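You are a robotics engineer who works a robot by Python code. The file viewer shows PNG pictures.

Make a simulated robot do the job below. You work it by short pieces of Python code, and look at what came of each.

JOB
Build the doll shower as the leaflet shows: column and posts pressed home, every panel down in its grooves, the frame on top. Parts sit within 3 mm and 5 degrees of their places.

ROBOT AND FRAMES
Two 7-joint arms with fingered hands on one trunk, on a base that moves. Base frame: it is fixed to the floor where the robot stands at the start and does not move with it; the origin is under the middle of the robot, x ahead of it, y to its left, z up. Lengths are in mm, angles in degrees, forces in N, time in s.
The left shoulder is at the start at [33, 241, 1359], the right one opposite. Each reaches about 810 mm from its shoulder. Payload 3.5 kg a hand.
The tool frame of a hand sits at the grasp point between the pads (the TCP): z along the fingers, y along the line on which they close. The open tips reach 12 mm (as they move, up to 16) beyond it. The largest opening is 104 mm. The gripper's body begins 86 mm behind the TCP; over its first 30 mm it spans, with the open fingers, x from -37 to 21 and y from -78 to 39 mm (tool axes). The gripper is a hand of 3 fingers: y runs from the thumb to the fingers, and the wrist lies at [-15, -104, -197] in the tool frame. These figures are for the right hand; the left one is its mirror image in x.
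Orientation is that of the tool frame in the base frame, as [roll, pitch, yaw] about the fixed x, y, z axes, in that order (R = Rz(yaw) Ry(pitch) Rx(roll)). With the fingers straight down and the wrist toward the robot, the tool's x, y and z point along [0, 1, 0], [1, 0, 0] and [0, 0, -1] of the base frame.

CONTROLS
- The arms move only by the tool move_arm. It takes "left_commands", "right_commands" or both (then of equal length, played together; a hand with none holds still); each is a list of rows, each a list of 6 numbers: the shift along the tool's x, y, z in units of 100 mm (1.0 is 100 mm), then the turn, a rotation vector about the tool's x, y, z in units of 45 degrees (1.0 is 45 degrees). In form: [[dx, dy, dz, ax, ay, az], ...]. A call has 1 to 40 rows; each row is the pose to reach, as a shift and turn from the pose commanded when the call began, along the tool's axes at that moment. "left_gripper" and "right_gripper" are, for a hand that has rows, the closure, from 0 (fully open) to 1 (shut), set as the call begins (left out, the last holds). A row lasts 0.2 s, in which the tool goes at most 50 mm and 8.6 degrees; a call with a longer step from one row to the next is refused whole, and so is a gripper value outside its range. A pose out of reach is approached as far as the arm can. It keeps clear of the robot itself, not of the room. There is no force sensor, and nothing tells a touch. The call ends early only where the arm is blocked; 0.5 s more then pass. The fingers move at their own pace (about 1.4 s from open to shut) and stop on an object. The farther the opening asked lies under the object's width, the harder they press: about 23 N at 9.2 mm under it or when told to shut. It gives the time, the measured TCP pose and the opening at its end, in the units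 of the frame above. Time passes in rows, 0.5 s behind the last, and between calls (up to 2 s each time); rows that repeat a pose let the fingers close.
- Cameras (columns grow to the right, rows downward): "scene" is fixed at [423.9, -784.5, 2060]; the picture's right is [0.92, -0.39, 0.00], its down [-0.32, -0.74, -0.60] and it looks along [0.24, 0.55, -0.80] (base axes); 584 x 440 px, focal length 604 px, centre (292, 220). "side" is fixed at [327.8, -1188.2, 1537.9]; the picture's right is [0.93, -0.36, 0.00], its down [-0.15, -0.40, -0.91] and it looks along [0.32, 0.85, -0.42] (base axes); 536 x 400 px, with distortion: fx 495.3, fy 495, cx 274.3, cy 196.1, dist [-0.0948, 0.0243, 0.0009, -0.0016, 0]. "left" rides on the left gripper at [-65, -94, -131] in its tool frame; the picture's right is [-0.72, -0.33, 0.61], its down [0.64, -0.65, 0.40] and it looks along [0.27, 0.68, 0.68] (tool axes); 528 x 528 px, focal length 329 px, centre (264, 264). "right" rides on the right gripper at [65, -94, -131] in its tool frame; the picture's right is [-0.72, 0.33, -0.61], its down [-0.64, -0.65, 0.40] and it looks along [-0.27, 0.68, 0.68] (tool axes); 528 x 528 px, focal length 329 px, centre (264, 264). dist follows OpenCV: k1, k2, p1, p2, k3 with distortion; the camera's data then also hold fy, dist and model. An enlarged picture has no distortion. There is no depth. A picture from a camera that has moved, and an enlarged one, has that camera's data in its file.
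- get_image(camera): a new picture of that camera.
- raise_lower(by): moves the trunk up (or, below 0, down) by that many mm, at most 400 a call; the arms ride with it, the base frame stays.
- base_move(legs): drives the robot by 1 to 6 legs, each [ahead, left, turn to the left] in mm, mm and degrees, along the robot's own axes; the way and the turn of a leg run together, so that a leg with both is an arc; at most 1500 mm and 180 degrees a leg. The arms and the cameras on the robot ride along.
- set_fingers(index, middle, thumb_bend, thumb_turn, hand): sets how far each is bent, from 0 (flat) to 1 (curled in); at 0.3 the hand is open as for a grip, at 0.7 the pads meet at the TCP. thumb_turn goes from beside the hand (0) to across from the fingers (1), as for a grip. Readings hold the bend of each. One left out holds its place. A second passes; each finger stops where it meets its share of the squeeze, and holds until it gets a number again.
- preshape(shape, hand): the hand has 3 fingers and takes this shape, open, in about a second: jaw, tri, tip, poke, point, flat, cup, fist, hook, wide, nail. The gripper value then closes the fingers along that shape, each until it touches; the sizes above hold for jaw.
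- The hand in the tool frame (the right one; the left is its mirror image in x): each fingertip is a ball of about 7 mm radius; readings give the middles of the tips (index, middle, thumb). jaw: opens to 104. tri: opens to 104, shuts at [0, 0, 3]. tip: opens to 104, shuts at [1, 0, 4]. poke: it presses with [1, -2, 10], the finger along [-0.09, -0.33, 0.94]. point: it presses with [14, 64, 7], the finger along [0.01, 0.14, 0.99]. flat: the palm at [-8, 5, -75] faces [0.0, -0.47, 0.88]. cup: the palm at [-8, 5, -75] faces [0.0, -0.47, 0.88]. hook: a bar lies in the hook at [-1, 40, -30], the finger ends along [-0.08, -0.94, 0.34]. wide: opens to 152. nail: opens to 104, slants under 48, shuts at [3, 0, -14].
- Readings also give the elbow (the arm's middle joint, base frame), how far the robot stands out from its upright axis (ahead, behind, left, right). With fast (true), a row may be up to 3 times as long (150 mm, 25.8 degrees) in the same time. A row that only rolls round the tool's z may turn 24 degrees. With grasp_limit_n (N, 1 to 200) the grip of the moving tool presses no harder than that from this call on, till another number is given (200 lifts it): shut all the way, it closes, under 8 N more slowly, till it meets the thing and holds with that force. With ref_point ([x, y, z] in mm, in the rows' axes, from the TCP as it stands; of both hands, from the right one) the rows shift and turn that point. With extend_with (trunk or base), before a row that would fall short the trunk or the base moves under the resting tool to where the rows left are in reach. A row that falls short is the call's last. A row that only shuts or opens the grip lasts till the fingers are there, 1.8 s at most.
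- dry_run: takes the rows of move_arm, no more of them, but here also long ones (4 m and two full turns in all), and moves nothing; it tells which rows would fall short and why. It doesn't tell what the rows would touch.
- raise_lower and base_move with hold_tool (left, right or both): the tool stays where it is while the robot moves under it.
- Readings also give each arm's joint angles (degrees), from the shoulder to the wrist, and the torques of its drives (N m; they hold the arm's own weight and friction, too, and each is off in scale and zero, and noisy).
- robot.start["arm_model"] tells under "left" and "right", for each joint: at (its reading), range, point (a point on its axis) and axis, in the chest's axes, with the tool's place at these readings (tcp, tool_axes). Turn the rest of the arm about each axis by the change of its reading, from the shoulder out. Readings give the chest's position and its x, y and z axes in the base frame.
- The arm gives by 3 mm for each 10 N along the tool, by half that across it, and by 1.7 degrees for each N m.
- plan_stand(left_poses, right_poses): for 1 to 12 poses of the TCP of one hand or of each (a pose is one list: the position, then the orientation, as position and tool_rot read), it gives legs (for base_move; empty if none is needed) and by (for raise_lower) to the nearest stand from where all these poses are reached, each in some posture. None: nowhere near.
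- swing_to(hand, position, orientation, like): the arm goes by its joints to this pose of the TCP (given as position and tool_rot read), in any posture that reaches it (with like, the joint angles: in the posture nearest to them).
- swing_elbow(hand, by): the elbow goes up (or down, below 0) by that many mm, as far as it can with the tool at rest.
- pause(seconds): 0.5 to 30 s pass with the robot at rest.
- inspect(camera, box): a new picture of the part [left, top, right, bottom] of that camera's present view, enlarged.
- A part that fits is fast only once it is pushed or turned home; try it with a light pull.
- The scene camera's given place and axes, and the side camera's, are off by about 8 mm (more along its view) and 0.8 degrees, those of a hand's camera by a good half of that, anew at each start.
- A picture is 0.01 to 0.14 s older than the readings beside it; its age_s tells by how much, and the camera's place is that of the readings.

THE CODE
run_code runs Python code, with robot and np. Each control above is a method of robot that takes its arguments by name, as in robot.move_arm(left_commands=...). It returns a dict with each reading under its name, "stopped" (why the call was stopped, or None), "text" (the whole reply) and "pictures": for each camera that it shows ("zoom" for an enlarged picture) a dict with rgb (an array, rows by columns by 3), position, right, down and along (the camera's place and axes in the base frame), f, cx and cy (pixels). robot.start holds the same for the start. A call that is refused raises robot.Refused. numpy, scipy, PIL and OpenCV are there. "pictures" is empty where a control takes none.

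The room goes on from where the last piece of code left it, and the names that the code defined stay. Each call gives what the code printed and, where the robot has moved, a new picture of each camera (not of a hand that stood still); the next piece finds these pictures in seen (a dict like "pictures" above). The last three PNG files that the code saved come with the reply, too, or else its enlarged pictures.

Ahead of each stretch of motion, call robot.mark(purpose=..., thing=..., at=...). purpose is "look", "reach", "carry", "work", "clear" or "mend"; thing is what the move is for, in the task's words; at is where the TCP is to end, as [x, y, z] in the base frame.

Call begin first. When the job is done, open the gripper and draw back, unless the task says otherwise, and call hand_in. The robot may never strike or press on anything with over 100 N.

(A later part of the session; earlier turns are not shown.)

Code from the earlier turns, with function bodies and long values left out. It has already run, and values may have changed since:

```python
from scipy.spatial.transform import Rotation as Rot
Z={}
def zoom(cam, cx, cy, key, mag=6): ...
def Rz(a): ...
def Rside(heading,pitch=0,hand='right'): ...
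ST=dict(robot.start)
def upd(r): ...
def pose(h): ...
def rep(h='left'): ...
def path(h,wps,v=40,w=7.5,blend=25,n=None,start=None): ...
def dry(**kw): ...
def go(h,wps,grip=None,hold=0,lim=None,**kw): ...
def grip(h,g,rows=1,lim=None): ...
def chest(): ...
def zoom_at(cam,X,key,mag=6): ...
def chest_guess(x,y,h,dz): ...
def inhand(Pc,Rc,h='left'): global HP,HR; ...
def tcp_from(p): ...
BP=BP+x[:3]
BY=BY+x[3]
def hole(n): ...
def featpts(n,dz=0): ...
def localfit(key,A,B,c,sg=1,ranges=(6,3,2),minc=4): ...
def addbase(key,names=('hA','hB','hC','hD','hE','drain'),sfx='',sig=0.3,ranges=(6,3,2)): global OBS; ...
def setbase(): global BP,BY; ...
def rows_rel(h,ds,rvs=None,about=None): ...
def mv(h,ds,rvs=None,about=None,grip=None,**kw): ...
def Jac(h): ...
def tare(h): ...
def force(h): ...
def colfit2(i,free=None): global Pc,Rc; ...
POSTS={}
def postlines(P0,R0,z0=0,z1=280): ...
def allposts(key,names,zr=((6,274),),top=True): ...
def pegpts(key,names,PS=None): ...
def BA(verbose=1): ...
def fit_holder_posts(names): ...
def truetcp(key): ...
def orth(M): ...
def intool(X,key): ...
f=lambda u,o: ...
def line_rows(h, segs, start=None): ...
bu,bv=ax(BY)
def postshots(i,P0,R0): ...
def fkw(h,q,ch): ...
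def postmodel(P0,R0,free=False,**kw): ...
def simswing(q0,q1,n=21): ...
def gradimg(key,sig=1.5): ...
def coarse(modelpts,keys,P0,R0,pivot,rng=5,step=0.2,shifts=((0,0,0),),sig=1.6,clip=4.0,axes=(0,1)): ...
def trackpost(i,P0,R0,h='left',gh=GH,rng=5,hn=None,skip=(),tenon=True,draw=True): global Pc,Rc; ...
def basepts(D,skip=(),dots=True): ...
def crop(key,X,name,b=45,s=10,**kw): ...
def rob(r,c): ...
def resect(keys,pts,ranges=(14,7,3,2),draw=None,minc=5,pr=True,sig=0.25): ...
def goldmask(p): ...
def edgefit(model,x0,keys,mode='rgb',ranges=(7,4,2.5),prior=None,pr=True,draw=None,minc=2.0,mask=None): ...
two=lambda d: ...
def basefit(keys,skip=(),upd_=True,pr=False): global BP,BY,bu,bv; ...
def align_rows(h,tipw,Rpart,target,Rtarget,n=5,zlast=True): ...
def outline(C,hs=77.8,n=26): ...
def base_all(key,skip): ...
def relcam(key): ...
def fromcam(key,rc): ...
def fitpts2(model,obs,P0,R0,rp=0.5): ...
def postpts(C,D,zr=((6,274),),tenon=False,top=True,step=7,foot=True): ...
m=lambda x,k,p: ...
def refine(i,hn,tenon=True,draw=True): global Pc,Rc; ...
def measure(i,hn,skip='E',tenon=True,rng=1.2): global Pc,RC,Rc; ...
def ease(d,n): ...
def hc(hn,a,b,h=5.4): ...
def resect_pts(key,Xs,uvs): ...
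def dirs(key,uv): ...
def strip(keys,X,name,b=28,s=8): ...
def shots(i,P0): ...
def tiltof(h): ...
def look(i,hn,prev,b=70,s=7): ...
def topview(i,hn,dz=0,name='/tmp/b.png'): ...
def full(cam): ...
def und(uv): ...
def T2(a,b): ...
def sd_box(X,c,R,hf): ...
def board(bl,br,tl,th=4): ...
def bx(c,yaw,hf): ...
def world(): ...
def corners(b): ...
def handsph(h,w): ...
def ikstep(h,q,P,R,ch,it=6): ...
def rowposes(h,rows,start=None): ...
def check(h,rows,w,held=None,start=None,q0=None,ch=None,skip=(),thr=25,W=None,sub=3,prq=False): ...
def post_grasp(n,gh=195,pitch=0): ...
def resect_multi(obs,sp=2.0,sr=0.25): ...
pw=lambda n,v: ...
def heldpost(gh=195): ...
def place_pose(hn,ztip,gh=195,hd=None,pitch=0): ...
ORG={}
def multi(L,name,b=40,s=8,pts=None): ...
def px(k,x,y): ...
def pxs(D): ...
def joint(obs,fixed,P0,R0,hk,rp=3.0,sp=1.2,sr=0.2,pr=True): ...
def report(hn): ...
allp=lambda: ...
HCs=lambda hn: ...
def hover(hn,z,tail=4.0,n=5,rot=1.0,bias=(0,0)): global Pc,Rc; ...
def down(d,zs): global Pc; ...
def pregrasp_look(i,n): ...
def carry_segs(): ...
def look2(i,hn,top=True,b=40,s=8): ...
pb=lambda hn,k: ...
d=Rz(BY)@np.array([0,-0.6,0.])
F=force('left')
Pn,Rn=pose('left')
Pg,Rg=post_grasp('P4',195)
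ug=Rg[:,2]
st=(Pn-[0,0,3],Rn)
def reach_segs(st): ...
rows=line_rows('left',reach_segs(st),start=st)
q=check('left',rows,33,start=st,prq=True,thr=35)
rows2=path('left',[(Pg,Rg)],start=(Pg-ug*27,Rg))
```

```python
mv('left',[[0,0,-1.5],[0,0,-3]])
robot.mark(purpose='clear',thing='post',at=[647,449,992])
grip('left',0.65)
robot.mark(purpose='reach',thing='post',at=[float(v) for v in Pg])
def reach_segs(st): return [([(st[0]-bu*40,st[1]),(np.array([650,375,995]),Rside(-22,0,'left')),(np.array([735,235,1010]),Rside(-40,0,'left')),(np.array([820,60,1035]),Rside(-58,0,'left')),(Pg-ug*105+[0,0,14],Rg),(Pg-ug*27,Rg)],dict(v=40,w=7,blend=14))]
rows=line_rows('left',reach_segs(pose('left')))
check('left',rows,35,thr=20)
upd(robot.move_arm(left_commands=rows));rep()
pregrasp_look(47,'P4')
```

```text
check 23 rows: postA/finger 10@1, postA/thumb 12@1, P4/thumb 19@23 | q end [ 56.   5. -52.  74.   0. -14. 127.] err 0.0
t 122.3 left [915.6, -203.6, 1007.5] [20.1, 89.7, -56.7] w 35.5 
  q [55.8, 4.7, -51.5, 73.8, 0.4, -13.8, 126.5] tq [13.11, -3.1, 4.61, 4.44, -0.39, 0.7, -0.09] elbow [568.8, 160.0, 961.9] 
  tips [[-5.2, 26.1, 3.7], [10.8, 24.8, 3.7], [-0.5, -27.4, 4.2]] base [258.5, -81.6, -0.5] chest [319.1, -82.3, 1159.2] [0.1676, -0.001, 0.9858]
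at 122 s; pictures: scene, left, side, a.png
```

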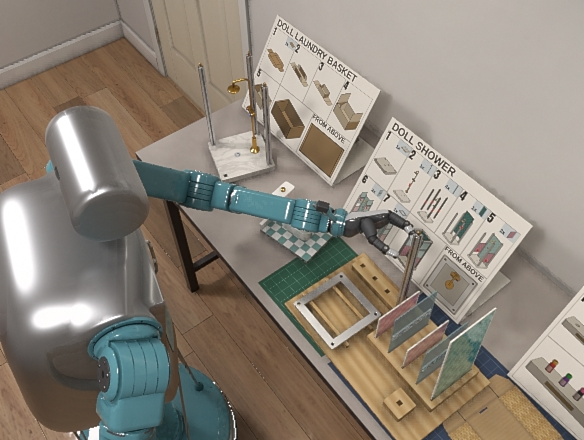

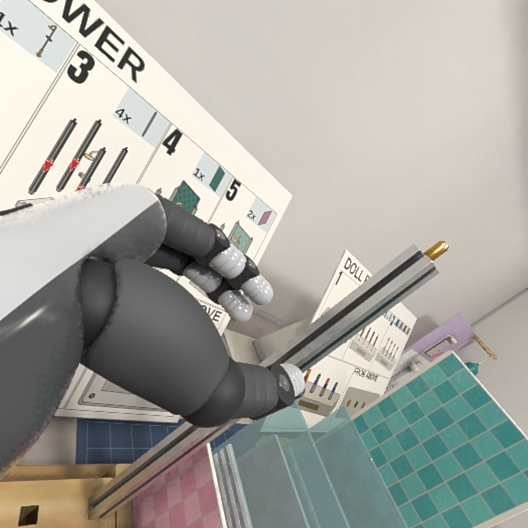

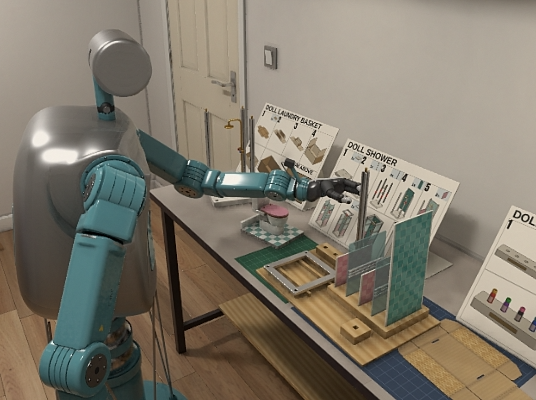

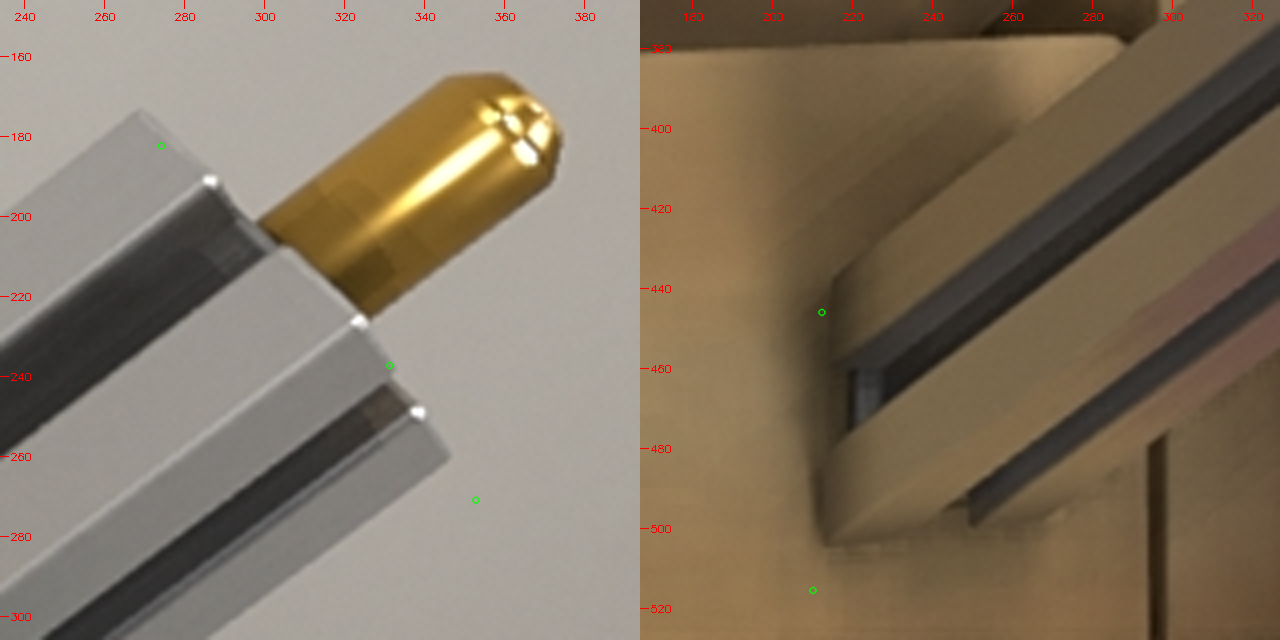

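```python
resect_multi({'l47':[(pw('P4',(6.9,6.9,279.8)),px('l47',141,108)),(pw('P4',(-6.9,6.9,279.8)),px('l47',362,320)),(pw('P4',(-6.9,-6.9,279.8)),px('l47',452,458))],
              'l47b':[(pw('P4',(-7,7,0)),px('l47b',824,548)),(pw('P4',(7,7,0)),px('l47b',832,280))]})
Z['l47f']=full('left');zoom('left',250,450,'l47p',3);zoom('left',420,430,'l47q',3)
Pt,Rt=truetcp('l47');P,R=pose('left');print('true-read',Pt-P,np.degrees(Rot.from_matrix(Rt@R.T).as_rotvec()))
Pg=POSTS['P4'][0]+POSTS['P4'][1]@[0,0,195]-Rg@np.array([0,-3.4,3.5])
d=(Pg-Pt);rv=np.degrees(Rot.from_matrix(Rg@Rt.T).as_rotvec());print('to go',Rg.T@d,rv)
assert abs((Rg.T@d)[1])<4 and abs((Rg.T@d)[2]-27)<6
s=[0.15,0.45,0.75,0.93,1]
mv('left',[d*a for a in s],[rv*a for a in s])
grip('left',1.0);rep()
TRAYP=[]
zoom_at('scene',BP,'sc48c',6);zoom_at('side',BP,'sd48c',6);basefit(['sc48c','sd48c'],'EBCA');print(BP,BY)
P0,R0=pose('left');Ph,Rh=place_pose('D',13)
for up in (70,100):
    ch=chest_guess(258.5,-81.6,-0.5,-200+up);ch=(ch[0]+chest()[0]-chest_guess(258.5,-81.6,-0.5,-200)[0],ch[1])
    st=(P0+[0,0,19+up],R0);q0,_=ikstep('left',ST['left_joint angles'],*st,ch,20);print(up,q0.round(0))
    segs=[([(np.array([872,-50,1110]),Rside(-62,0,'left')),(np.array([858,100,1105]),Rside(-42,0,'left')),(np.array([815,190,1075]),Rside(-32,0,'left')),(np.array([715,245,1045]),Rside(-20,0,'left')),(Ph-bv*12+[0,0,16],Rside(BY-2,0,'left')),(Ph+[0,0,8],Rh)],dict(v=36,w=6,blend=20)),([(Ph,Rh)],dict(v=5))]
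    rows=line_rows('left',segs,start=st)
    q=check('left',rows,5,held=heldpost(),prq=True,thr=45,start=st,q0=q0,ch=ch)
```

```text
resect [ 0.28  1.48 -1.21 -0.02  0.02  0.12] [-0.1  -0.05  0.11  0.09 -0.02 -0.01  0.    0.26  0.   -0.29]
true-read [-1.29  0.12 -0.5 ] [ 0.09 -0.04  0.21]
to go [ 2.06 -0.96 28.03] [ 0.16  0.21 -0.46]
t 125.2 left [921.9, -230.9, 1003.2] [43.5, 89.8, -33.8] w 9.1 
  q [57.0, -0.7, -50.8, 66.5, -0.8, -11.3, 125.1] tq [13.59, -3.45, 3.88, 4.44, -0.26, 0.85, -0.04] elbow [575.0, 132.9, 965.9] 
  tips [[-6.9, 7.7, 5.3], [11.2, 9.1, 4.4], [-0.2, -18.3, 2.6]] base [258.5, -81.6, -0.5] chest [319.0, -82.2, 1159.2] [0.1676, -0.001, 0.9859]
base shift [-0.13  0.33 -0.   -0.18]
[745.09 379.65 800.35] -3.179715673085592
70 [ 59.  -1. -53.  63.   2. -11. 126.]
    3 [ 905. -169. 1098.] [ 51.   8. -48.  81.  -1. -21. 126.] el [ 548.  177. 1025.] err 0.0
    6 [ 877.  -66. 1108.] [ 41.  20. -40. 103.  -4. -32. 128.] el [503. 243. 998.] err 0.0
    9 [ 864.   40. 1107.] [ 29.  27. -29. 115. -11. -39. 132.] el [453. 280. 981.] err 0.0
    12 [ 839.  140. 1092.] [ 16.  31. -17. 122. -18. -41. 137.] el [393. 305. 971.] err 0.0
    15 [ 773.  213. 1062.] [ -4.  29.  -4. 131. -29. -40. 142.] el [300. 302. 961.] err 0.0
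    18 [ 697.  274. 1041.] [-22.  17.   7. 138. -44. -37. 148.] el [211. 253. 962.] err 0.0
    21 [ 675.  323. 1027.] [-24.  11.  12. 136. -51. -37. 152.] el [197. 221. 959.] err 0.0
    24 [ 675.  323. 1020.] [-24.  10.  12. 135. -52. -35. 153.] el [196. 215. 958.] err 0.0
check 24 rows: plate/held 18@24, pink1/held 20@1, table/held 33@24, bowl/held 34@9, tank/held 36@12 | q end [-24.  10.  12. 135. -52. -35. 153.] err 0.0
100 [ 60.  -2. -53.  59.   3.  -9. 127.]
    3 [ 905. -169. 1118.] [ 50.   7. -47.  78.  -1. -18. 126.] el [ 541.  172. 1055.] err 0.0
    6 [ 877.  -66. 1111.] [ 37.  18. -39.  99.  -6. -27. 128.] el [ 488.  235. 1020.] err 0.0
    9 [ 864.   40. 1107.] [ 25.  24. -27. 110. -13. -33. 131.] el [ 434.  266. 1000.] err 0.0
    12 [ 839.  141. 1091.] [ 12.  26. -14. 117. -21. -34. 135.] el [375. 282. 987.] err 0.0
    15 [ 773.  213. 1062.] [ -6.  22.  -2. 125. -32. -32. 139.] el [285. 268. 977.] err 0.0
    18 [ 697.  274. 1041.] [-21.   8.  10. 132. -45. -27. 144.] el [205. 206. 979.] err 0.0
    21 [ 675.  323. 1027.] [-21.  -0.  17. 130. -52. -25. 147.] el [202. 165. 977.] err 0.0
    24 [ 675.  323. 1020.] [-21.  -2.  17. 128. -54. -23. 148.] el [203. 159. 976.] err 0.0
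check 24 rows: plate/held 18@24, pink1/held 33@1, table/held 33@24, bowl/held 34@9, tank/held 36@12 | q end [-21.  -2.  17. 128. -54. -23. 148.] err 0.0
at 125 s; pictures: scene, left, side, 548_zoom.png, 551_zoom.png, 552_zoom.png
```

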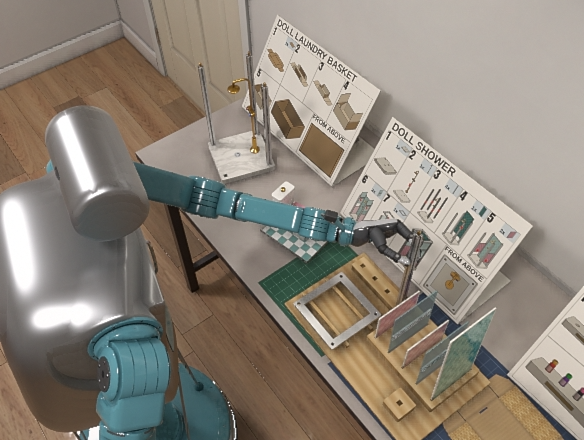

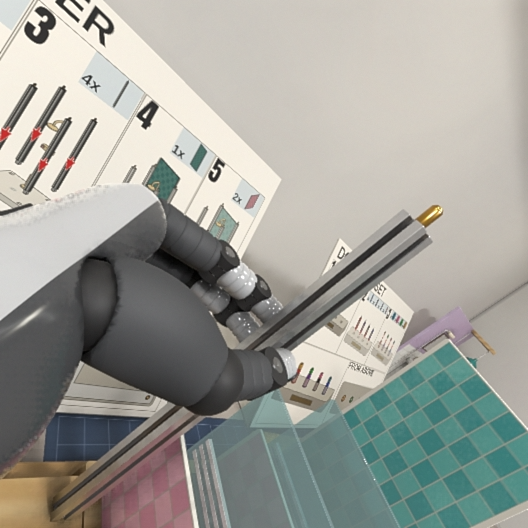

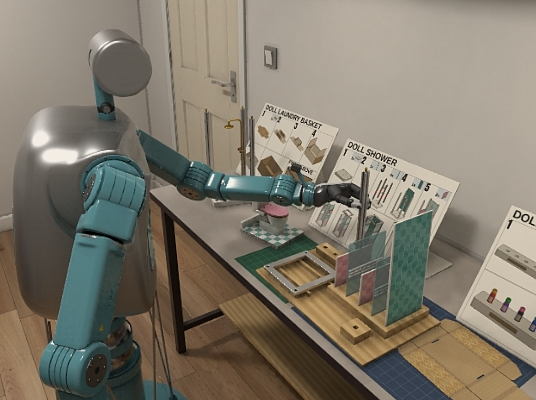

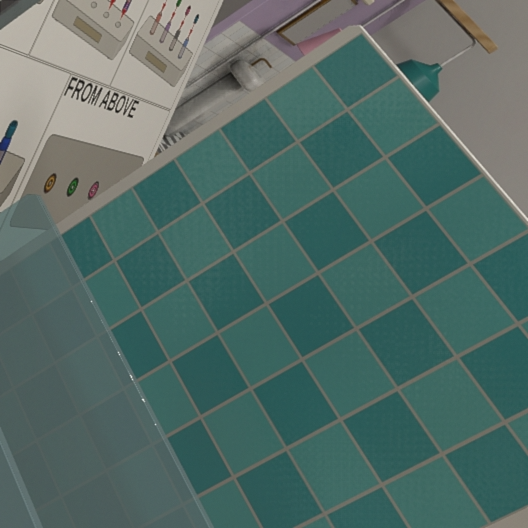

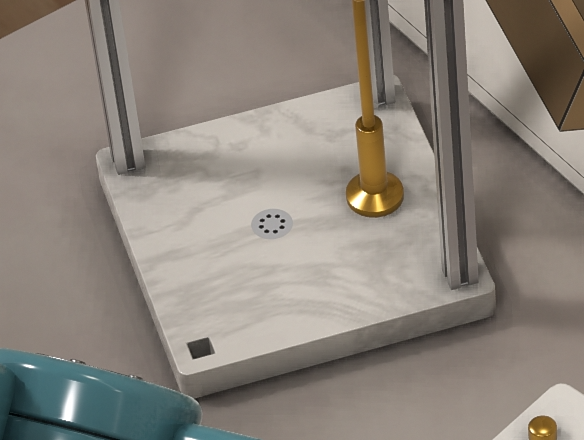

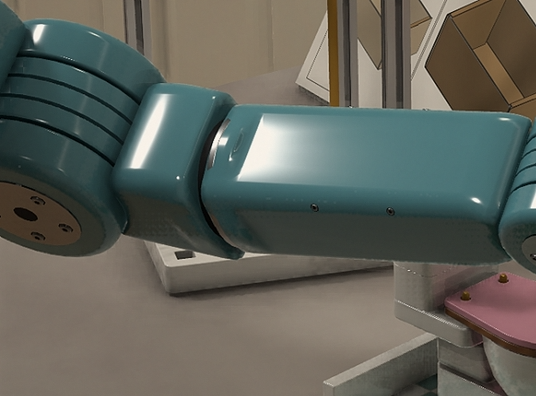

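```python
robot.mark(purpose='carry',thing='post',at=[float(v) for v in Ph-[0,0,25]])
go('left',[(P0+[0,0,20],R0)],v=7)
upd(robot.raise_lower(by=70));rep()
Ph,Rh=place_pose('D',13)
segs=[([(np.array([872,-50,1110]),Rside(-62,0,'left')),(np.array([860,100,1105]),Rside(-42,0,'left')),(np.array([817,192,1075]),Rside(-32,0,'left')),(np.array([715,248,1045]),Rside(-20,0,'left')),(Ph-bv*12+[0,0,16],Rside(BY-2,0,'left')),(Ph+[0,0,8],Rh)],dict(v=36,w=6,blend=20)),([(Ph,Rh)],dict(v=5))]
rows=line_rows('left',segs)
q=check('left',rows,5,held=heldpost(),thr=45)
r=dry(left=rows)
```

```text
t 128.1 left [921.5, -231.8, 1092.6] [-2.1, 89.8, -79.3] w 4.9 
  q [53.1, -7.7, -37.8, 60.7, 33.4, -12.8, 79.6] tq [14.75, -4.74, 2.86, 5.36, -0.07, 1.02, 0.04] elbow [550.2, 100.0, 1042.3] 
  tips [[-8.4, 5.7, 4.2], [11.2, 7.4, 3.5], [0.1, -15.6, 3.1]] base [258.5, -81.6, -0.5] chest [298.8, -82.6, 1229.0] [0.1091, -0.0006, 0.994]
check 25 rows: plate/held 18@25, pink1/held 18@1, table/held 33@25, bowl/held 35@9, tank/held 38@13 | q end [-15. -15.  26. 134. -13. -19. 100.] err 0.0
dry: every row is in reach
left fingertips at the last pose, as now bent (base frame): [[680.0, 330.0, 1033.0], [680.0, 332.0, 1014.0], [678.0, 309.0, 1025.0]]
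at 128 s; pictures: scene, right, left, side
```

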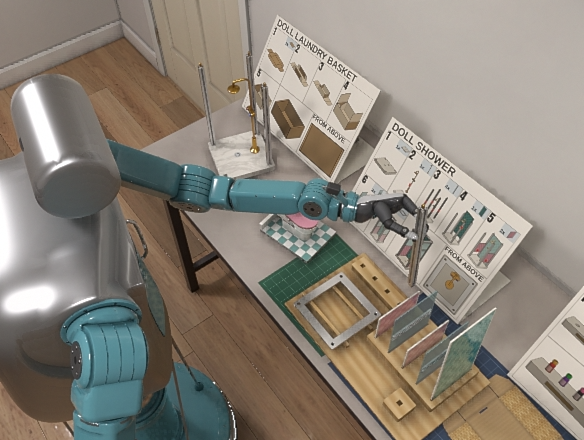

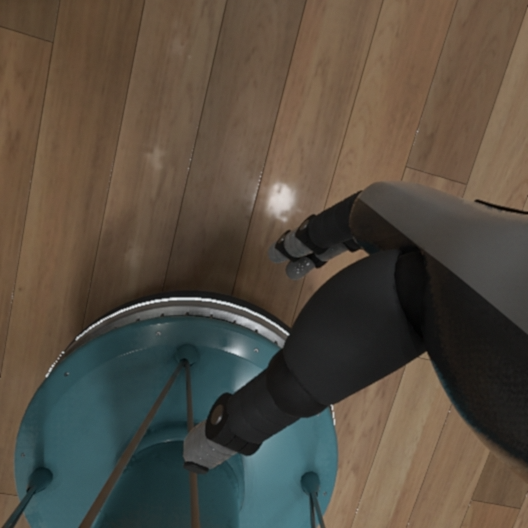

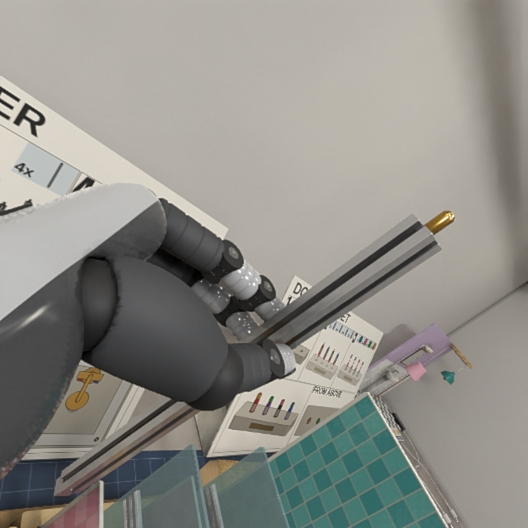

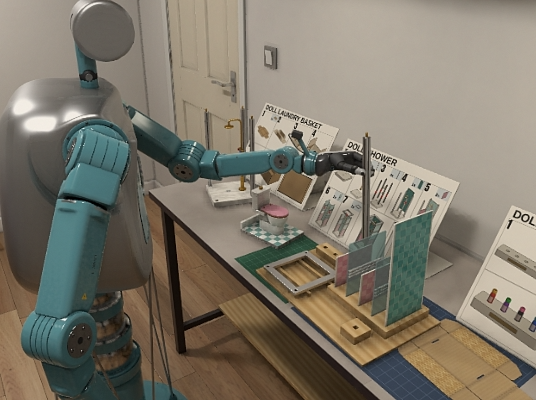

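```python
upd(robot.move_arm(left_commands=rows));rep();tare('left')
zoom_at('scene',BP,'sc49c',6);zoom_at('side',BP,'sd49c',6);basefit(['sc49c','sd49c'],'EBCAD');print(BP,BY)
Pc=hole('D')+[-2,10,25];Rc=Rz(BY)@Rot.from_euler('x',3,degrees=True).as_matrix()
look2(49,'D',b=53,s=6)
```

```text
t 133.4 left [675.0, 324.9, 1024.0] [143.8, 89.7, 140.8] w 5.4 
  q [-21.9, 5.1, 14.8, 134.6, -46.8, -32.1, 144.1] tq [1.41, 2.23, 1.52, 5.12, -0.76, 0.7, 0.02] elbow [203.8, 192.0, 949.2] 
  tips [[-2.9, 7.2, 4.5], [11.7, 7.3, 4.2], [1.7, -13.7, 3.1]] base [258.5, -81.6, -0.5] chest [298.3, -82.7, 1229.4] [0.1085, -0.0007, 0.9941]
base shift [ 0.17  0.01 -0.   -0.18]
[745.26 379.65 800.35] -3.3574978315646438
at 133 s; pictures: scene, left, side, a.png, b.png, c.png
```

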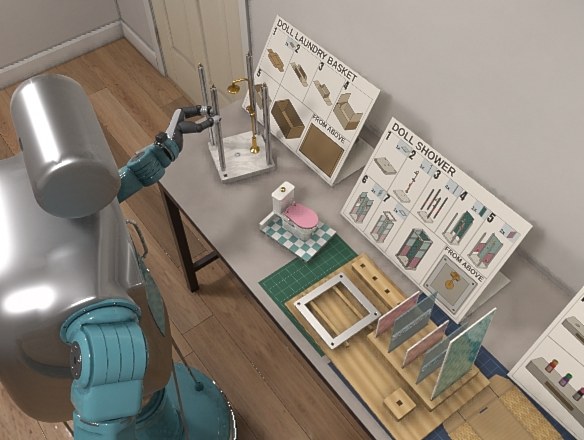

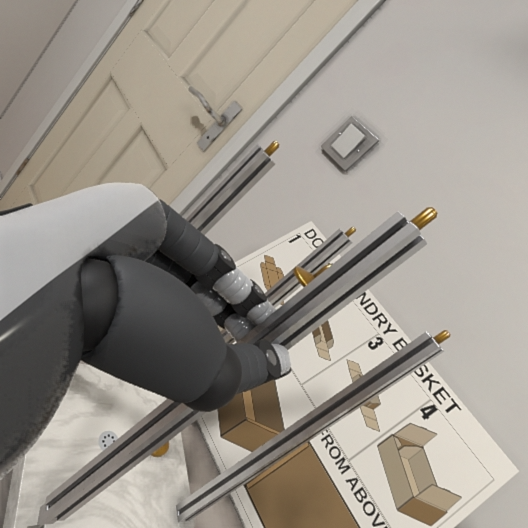

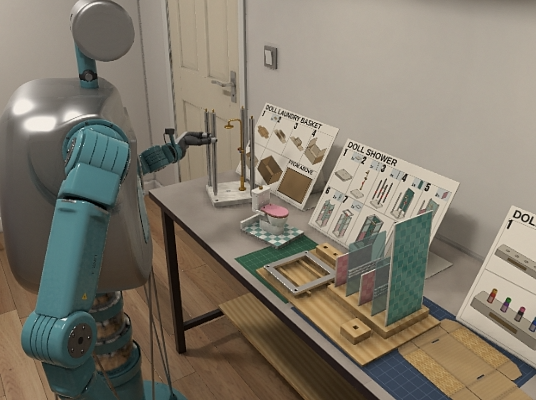

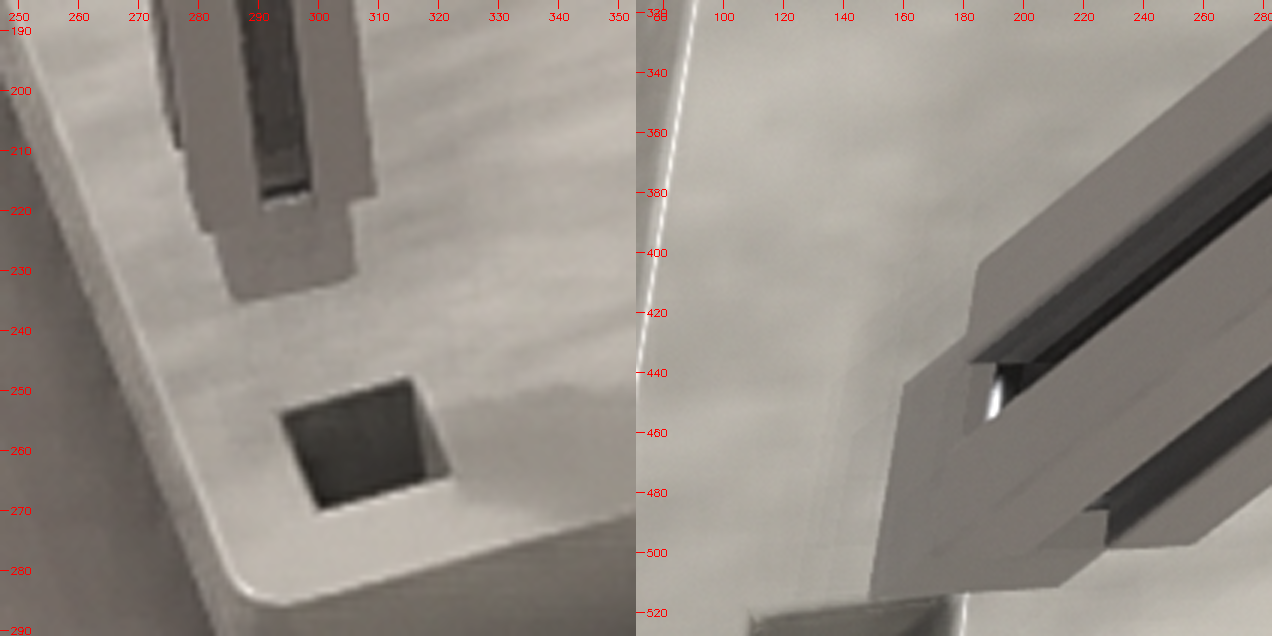

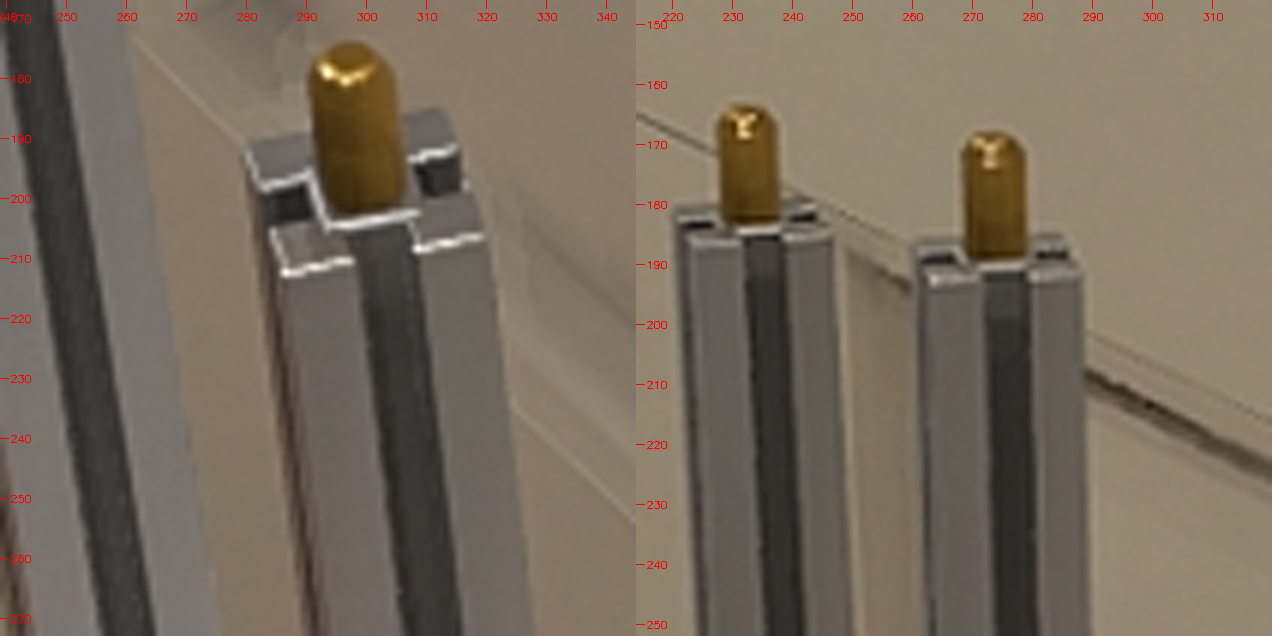

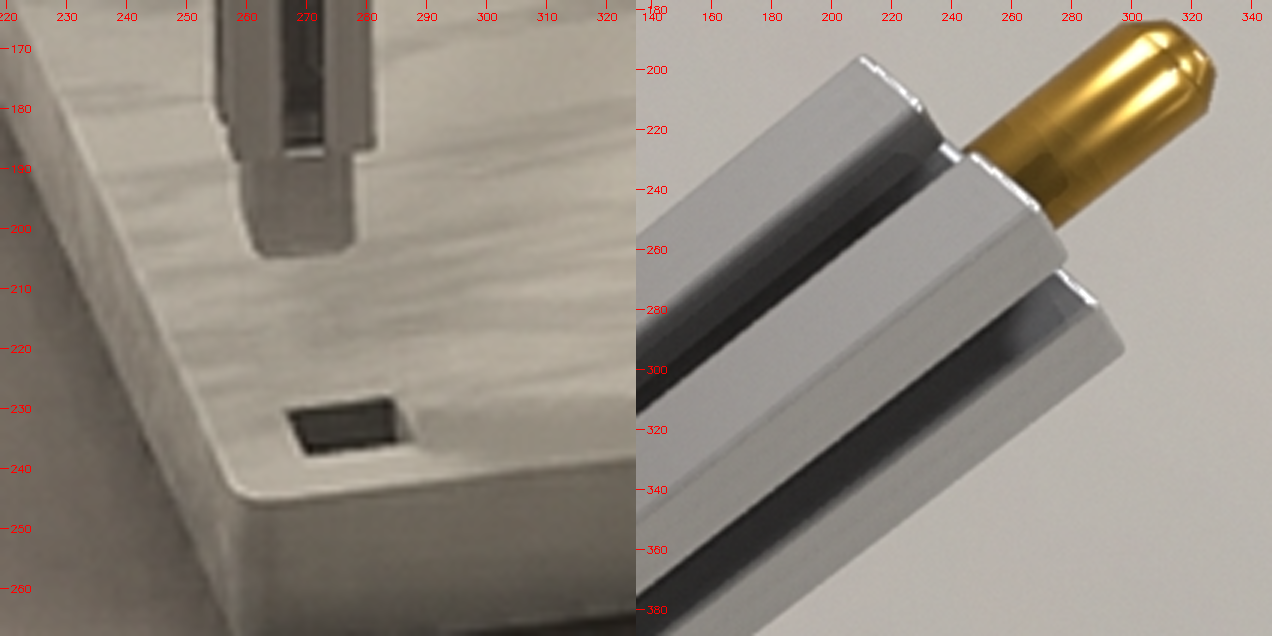

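```python
obs=pxs({'sc49b':dict(s_mm=(203,234),s_pm=(376,195),t_mm=(235,304),t_pm=(357,272)),'sd49b':dict(s_mm=(235,160),s_pm=(376,149),t_pm=(356,240),t_mm=(252,247)),
 'sc49':dict(b=(282,276),a=(484,237),d=(245,146),c=(446,108)),'sd49':dict(b=(927,283),a=(1082,273),d=(912,243)),
 'l49b':dict(t_mm=(868,599),t_pm=(1058,586),t_mp=(904,384),g_pm=(1105,548),s_pm=(1194,544),s_mp=(979,264)),'l49':dict(d=(863,54),b=(1044,211),a=(1126,349))})
fx={'l49b':[(hc('D',-1,1),px('l49b',750,617))]*2}
Pc,Rc=joint(obs,fx,Pc,Rc,'l49b',sp=2,sr=0.3);report('D');inhand(Pc,Rc)
multi([('sc49b',hole('D')+[0,0,10]),('sd49b',hole('D')+[0,0,10])],'/tmp/a.png',pts=allp()+HCs('D'))
```

```text
sc49b [-0.2  0.3  1.5  0.5 -0.1 -1.   0.4  0.6]
   sd49b [-0.9  0.6  0.3  0.4 -0.6  0.2  0.9  0.7]
   sc49 [ 0.5  0.5  1.1  0.6 -1.4 -0.3 -0.7 -0.4]
   sd49 [ 1.2 -1.9 -0.1 -0.6 -0.6 -2.5]
   l49b [ 1.3 -2.4 -0.9 -1.9  0.1  1.2 -0.3  1.2  2.4  0.1 -1.9 -3.8]
   l49 [ 0.1  0.  -1.5 -0.8  1.2  2.4]
   l49b [0.1 0.1 0.1 0.1]
  cam [ 1.24 -0.83 -0.73  0.24  0.33  0.19]
tip-hole [-3.36  3.8  19.18] rpy [ 0.43  1.17 -3.  ]
in tool [192.46  -2.16   0.57] [-1.   -0.01  0.02] [ 0.02 -0.06  1.  ]
  tip in part [  0.25  10.5  195.34] 10.5
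  tip in part [  0.18  10.51 180.74] 10.5
  tip in part [  0.16 -10.47 190.84] 10.5
at 133 s; pictures: a.png
```

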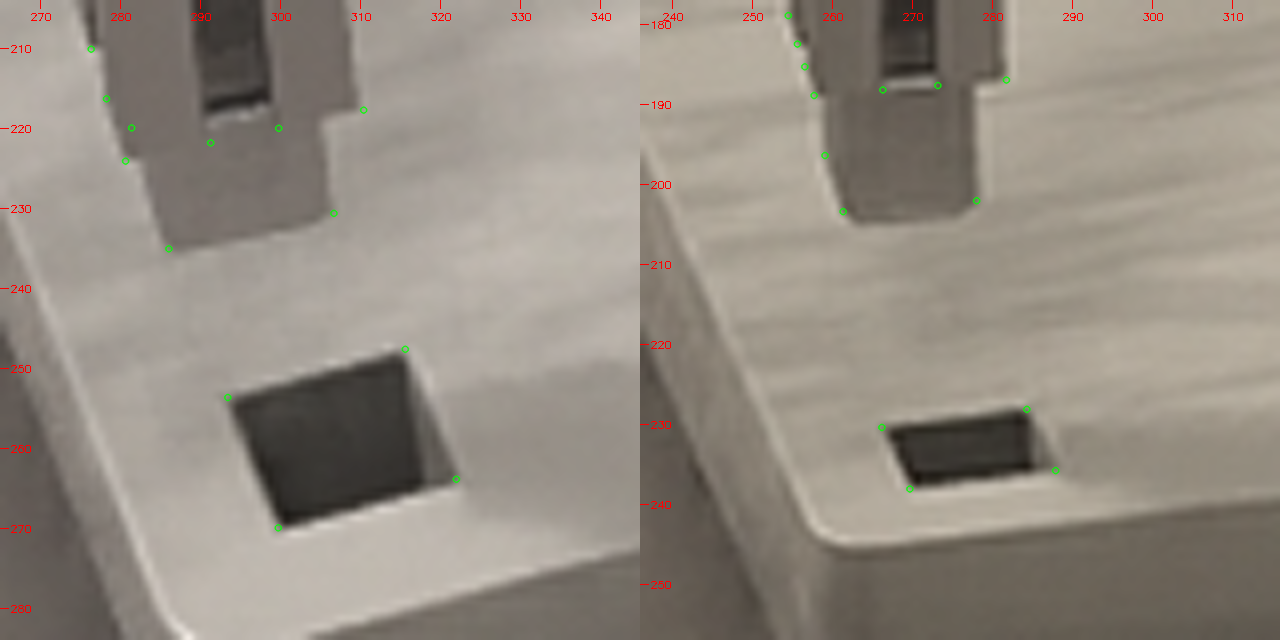

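```python
Rc=Rot.from_rotvec(np.radians(-0.2*bv)).as_matrix()@Rc
hover('D',4.5,tail=6,n=4,bias=(0.25,-0.2));rep();force('left');look2(50,'D')
```

```text
move [  3.57  -4.   -14.68] [-0.52 -0.93  3.  ]
t 135.2 left [676.2, 323.2, 1011.3] [-6.1, 89.5, -6.4] w 4.4 
  q [-20.3, -1.8, 15.0, 131.9, -54.2, -28.4, 146.4] tq [1.64, 1.24, 0.92, 5.28, -0.73, 0.68, 0.01] elbow [210.4, 157.8, 946.7] 
  tips [[-5.4, 6.7, 4.4], [12.0, 8.9, 3.5], [4.0, -15.5, 2.3]] base [258.5, -81.6, -0.5] chest [298.3, -82.6, 1229.4] [0.1085, -0.0007, 0.9941]
  force on the world ~ [-1.  -1.3 -0.1] res [ 0.5 -0.8 -0.2  0.1  0.  -0.1  0. ]
at 135 s; pictures: scene, left, side, a.png, b.png, c.png
```

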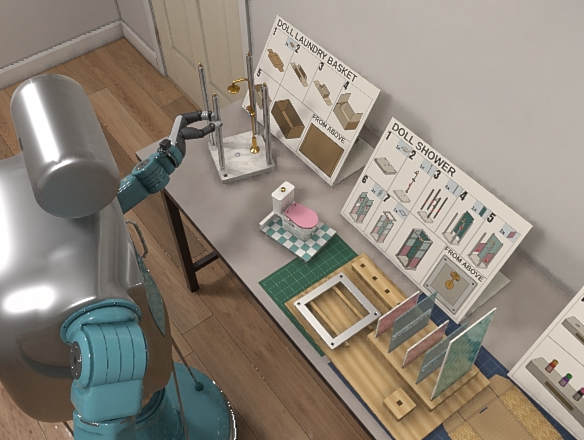

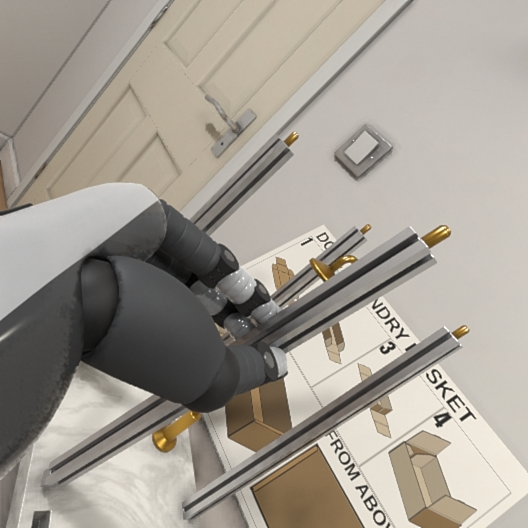

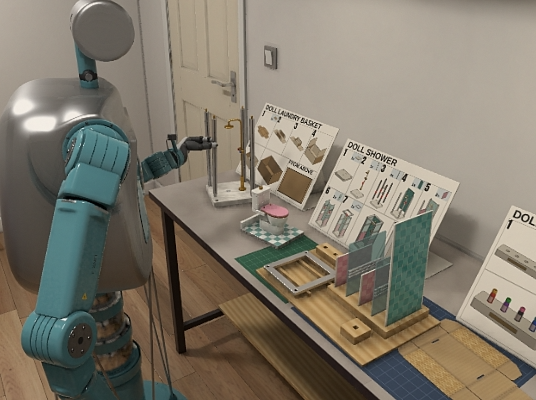

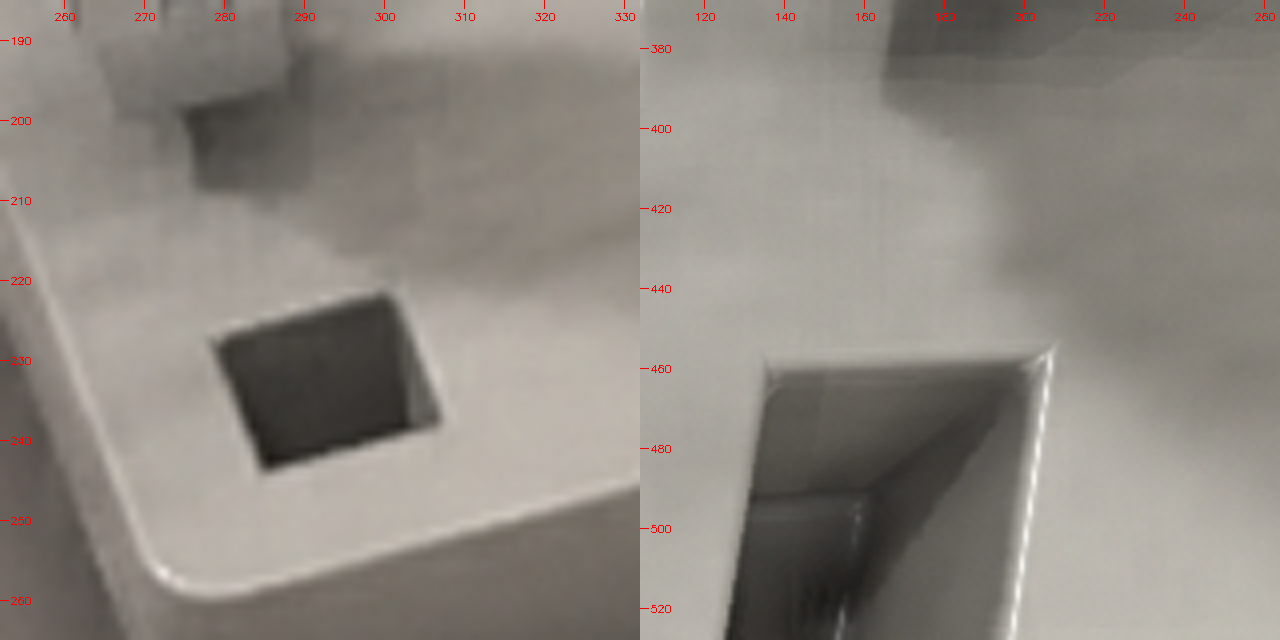

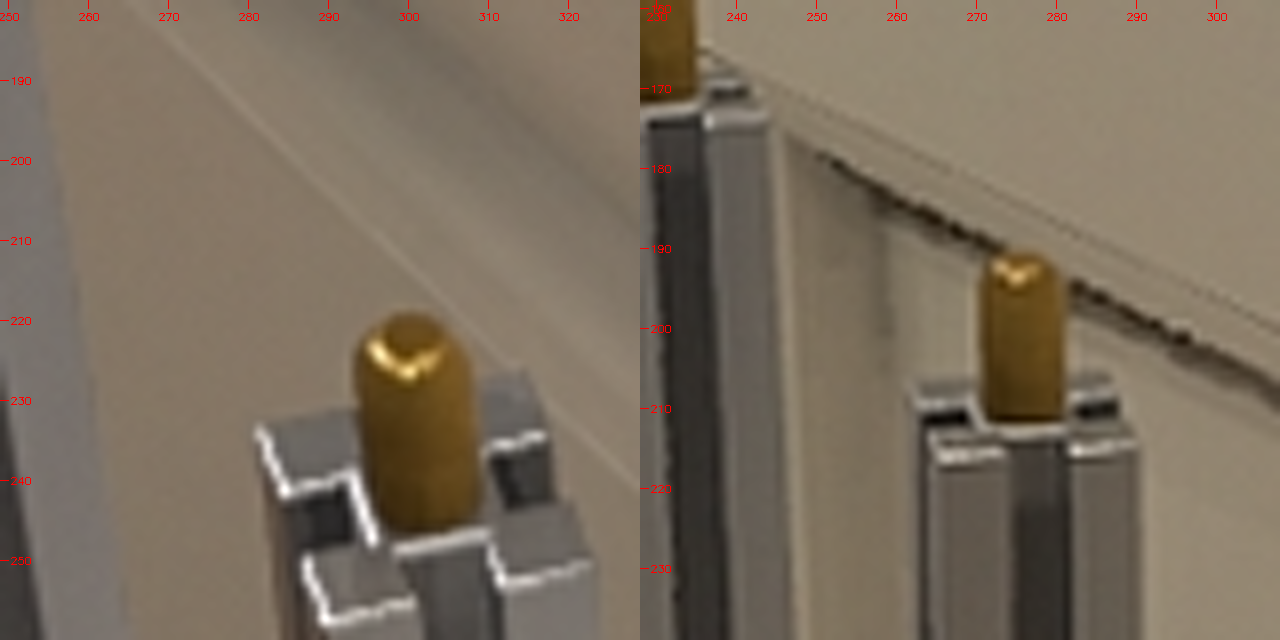

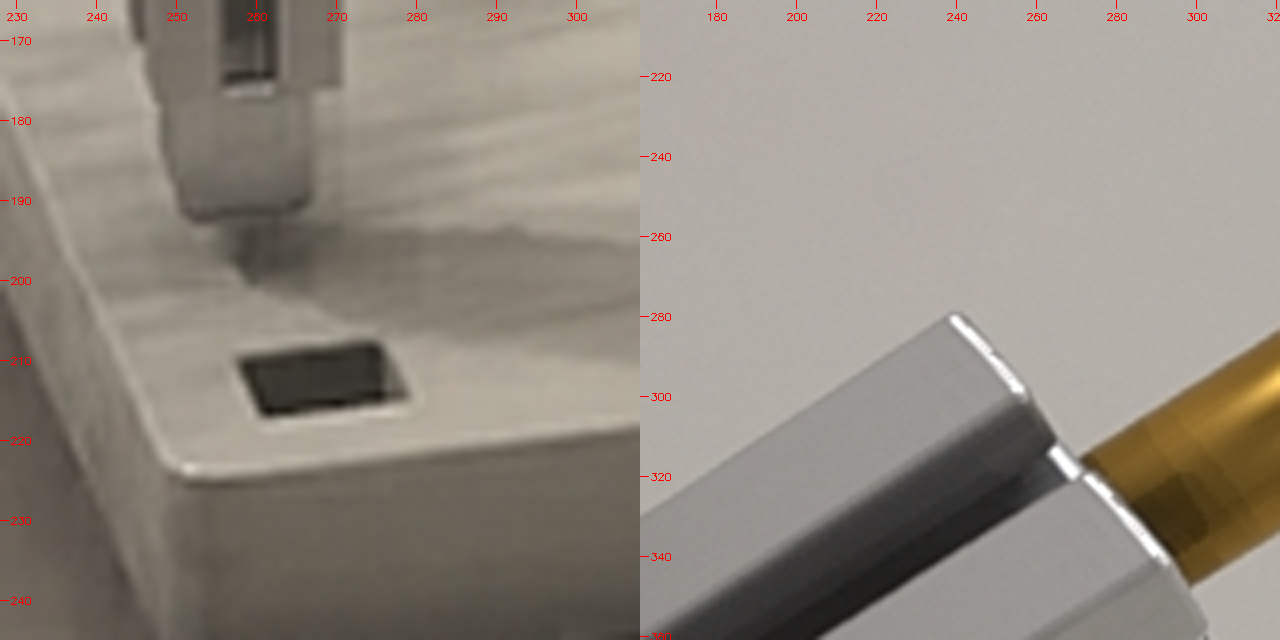

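```python
G=Pc+Rc@[0,0,191];dR=Rot.from_rotvec(np.radians(6.2*bu)).as_matrix();Pc=G+dR@(Pc-G);Rc=dR@Rc
X=Pc+Rc@[0,0,-5];Xt=Pc+Rc@[0,0,282];i=50
zoom_at('left',X,f'l{i}b',4);zoom_at('left',Xt,f'l{i}',3);zoom_at('left',hole('D'),f'l{i}e',4)
multi([(f'sc{i}b',X),(f'l{i}b',X)],'/tmp/a.png');multi([(f'sc{i}',Xt),(f'sd{i}',Xt)],'/tmp/b.png');multi([(f'sd{i}b',X),(f'l{i}',Xt-[0,0,3])],'/tmp/c.png')
```

```text
at 135 s; pictures: a.png, b.png, c.png
```

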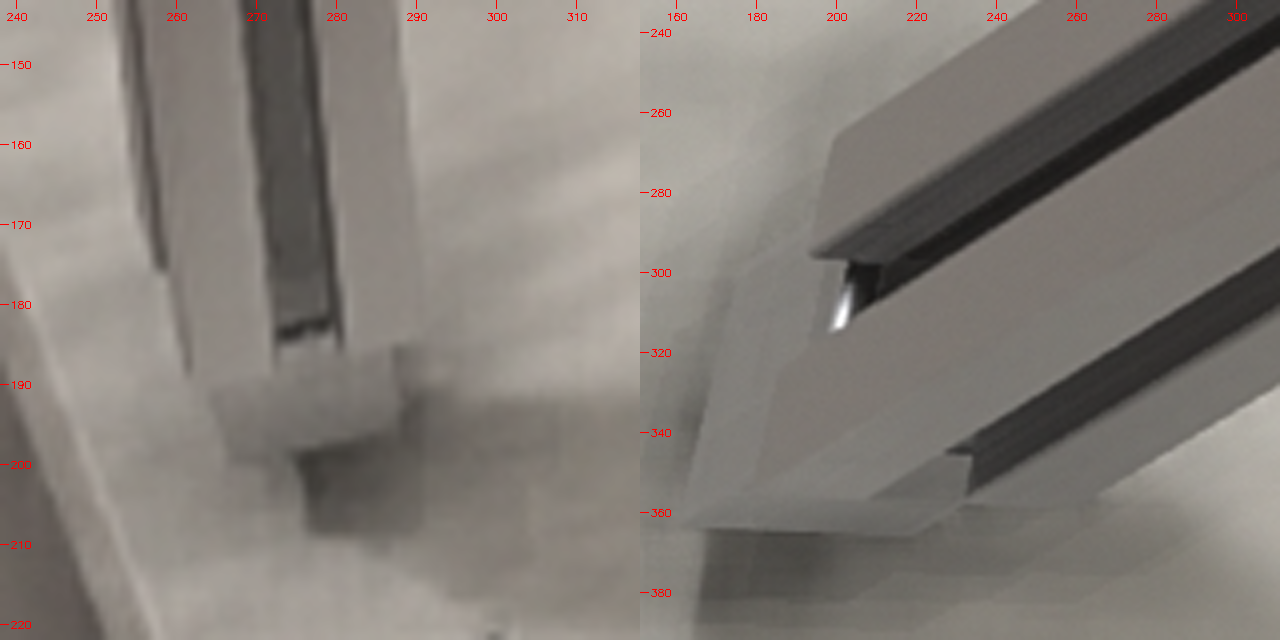

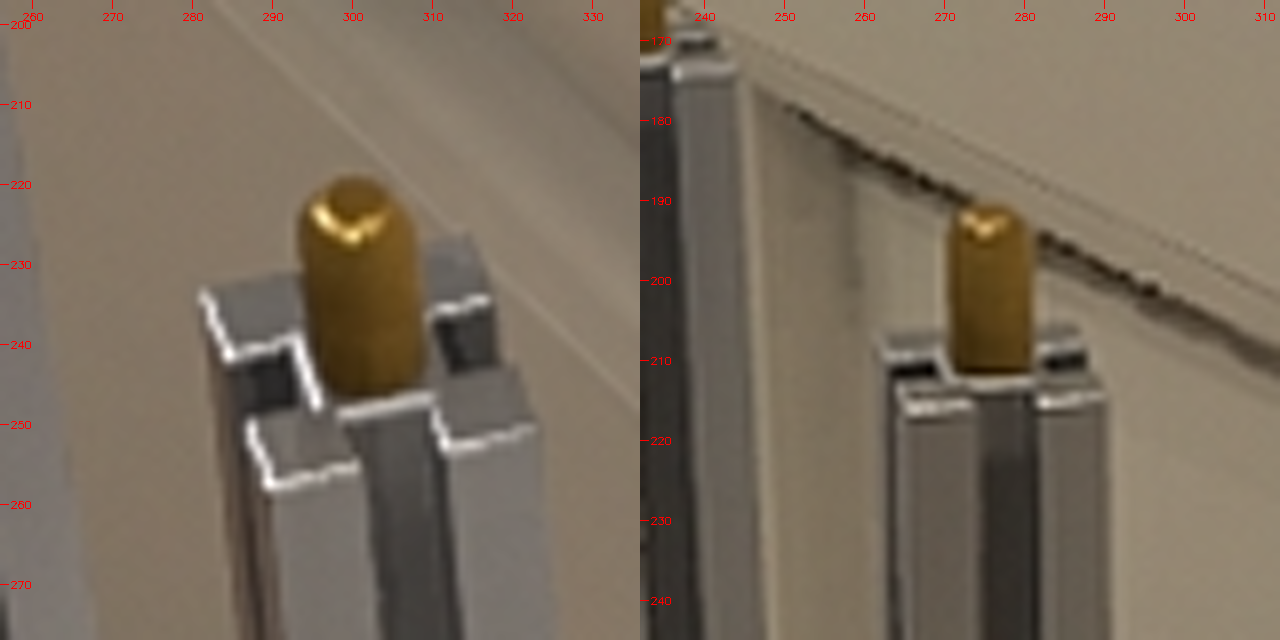

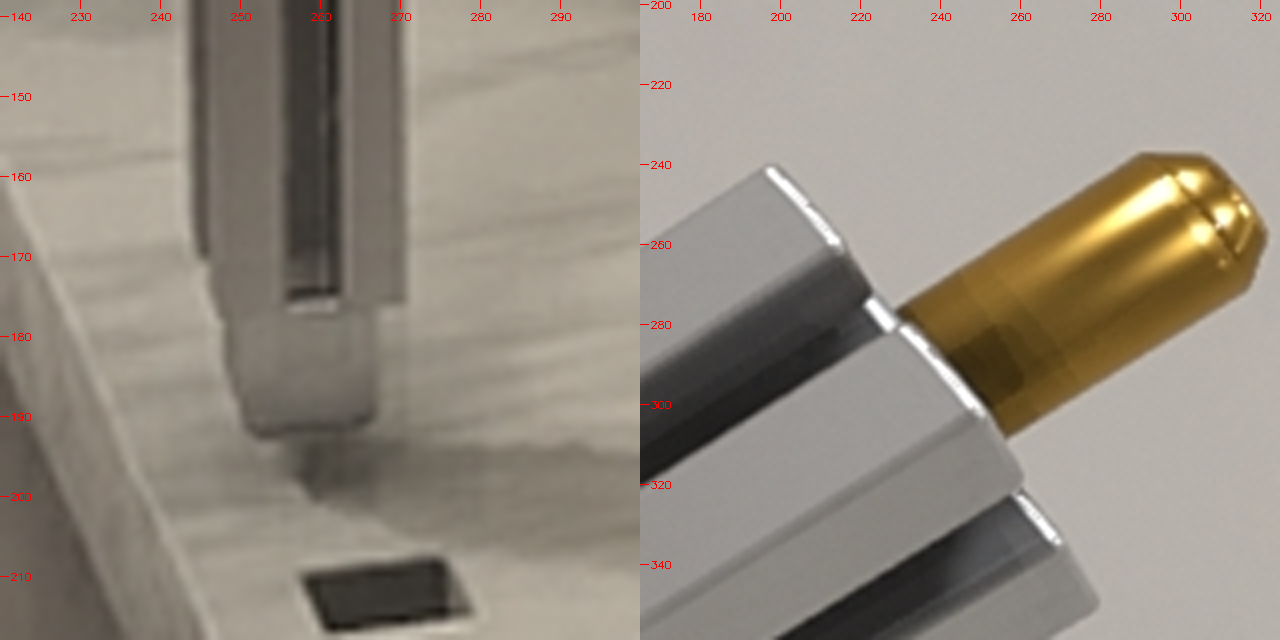

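```python
obs=pxs({'sc50b':dict(s_mm=(192,380),t_pm=(401,432),t_mm=(229,464)),'sd50b':dict(s_pm=(406,303),s_mm=(217,318),t_pm=(377,414),t_mm=(243,426)),
 'sc50':dict(b=(268,490),a=(537,431),d=(200,289),c=(470,234)),'sd50':dict(b=(906,413),a=(1109,402),d=(878,336)),
 'l50b':dict(t_mm=(681,527),t_pm=(913,537),g_pm=(967,501),s_mp=(836,135)),'l50':dict(d=(770,163),b=(986,413),a=(1101,607))})
fx={'l50e':[(hc('D',-1,1),(96+ (768-640)/4+8,368+368/4)),]}
zoom_at('left',hole('D'),'l50e',4);multi([('l50e',hole('D'))],'/tmp/a.png',pts=HCs('D'));print(ORG['l50e'])
Pc,Rc=joint(obs,{},Pc,Rc,'l50b',sp=1.5,sr=0.25);report('D');inhand(Pc,Rc)
multi([('l50e',hole('D'))],'/tmp/a.png',pts=HCs('D'))
```

```text
(88, 368, 4.0, 0)
   sc50b [ 0.2  1.7 -1.5 -3.1  0.4 -1.5]
   sd50b [ 0.6  0.4  0.   1.3 -0.4  0.3  0.1  0.5]
   sc50 [-0.   0.   0.7  0.3 -0.1  0.   0.2 -0.4]
   sd50 [ 0.2 -0.3 -0.2 -0.4 -0.9 -0.5]
   l50b [ 1.2  0.4 -0.2 -0.4 -0.3  4.1 -0.2 -0.7]
   l50 [ 0.1 -0.8 -0.7  0.   0.5  0.8]
  cam [ 0.14 -0.77 -0.59  0.3   0.25  0.3 ]
tip-hole [-1.6  23.48  4.93] rpy [ 6.54  0.93 -1.63]
in tool [194.08  18.61  -0.56] [-0.99 -0.12  0.02] [ 0.03 -0.08  1.  ]
  tip in part [  0.92  11.38 199.57] 11.4
  tip in part [  0.28  11.5  182.02] 11.5
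  tip in part [  0.88 -11.84 192.77] 11.9
at 135 s; pictures: a.png
```

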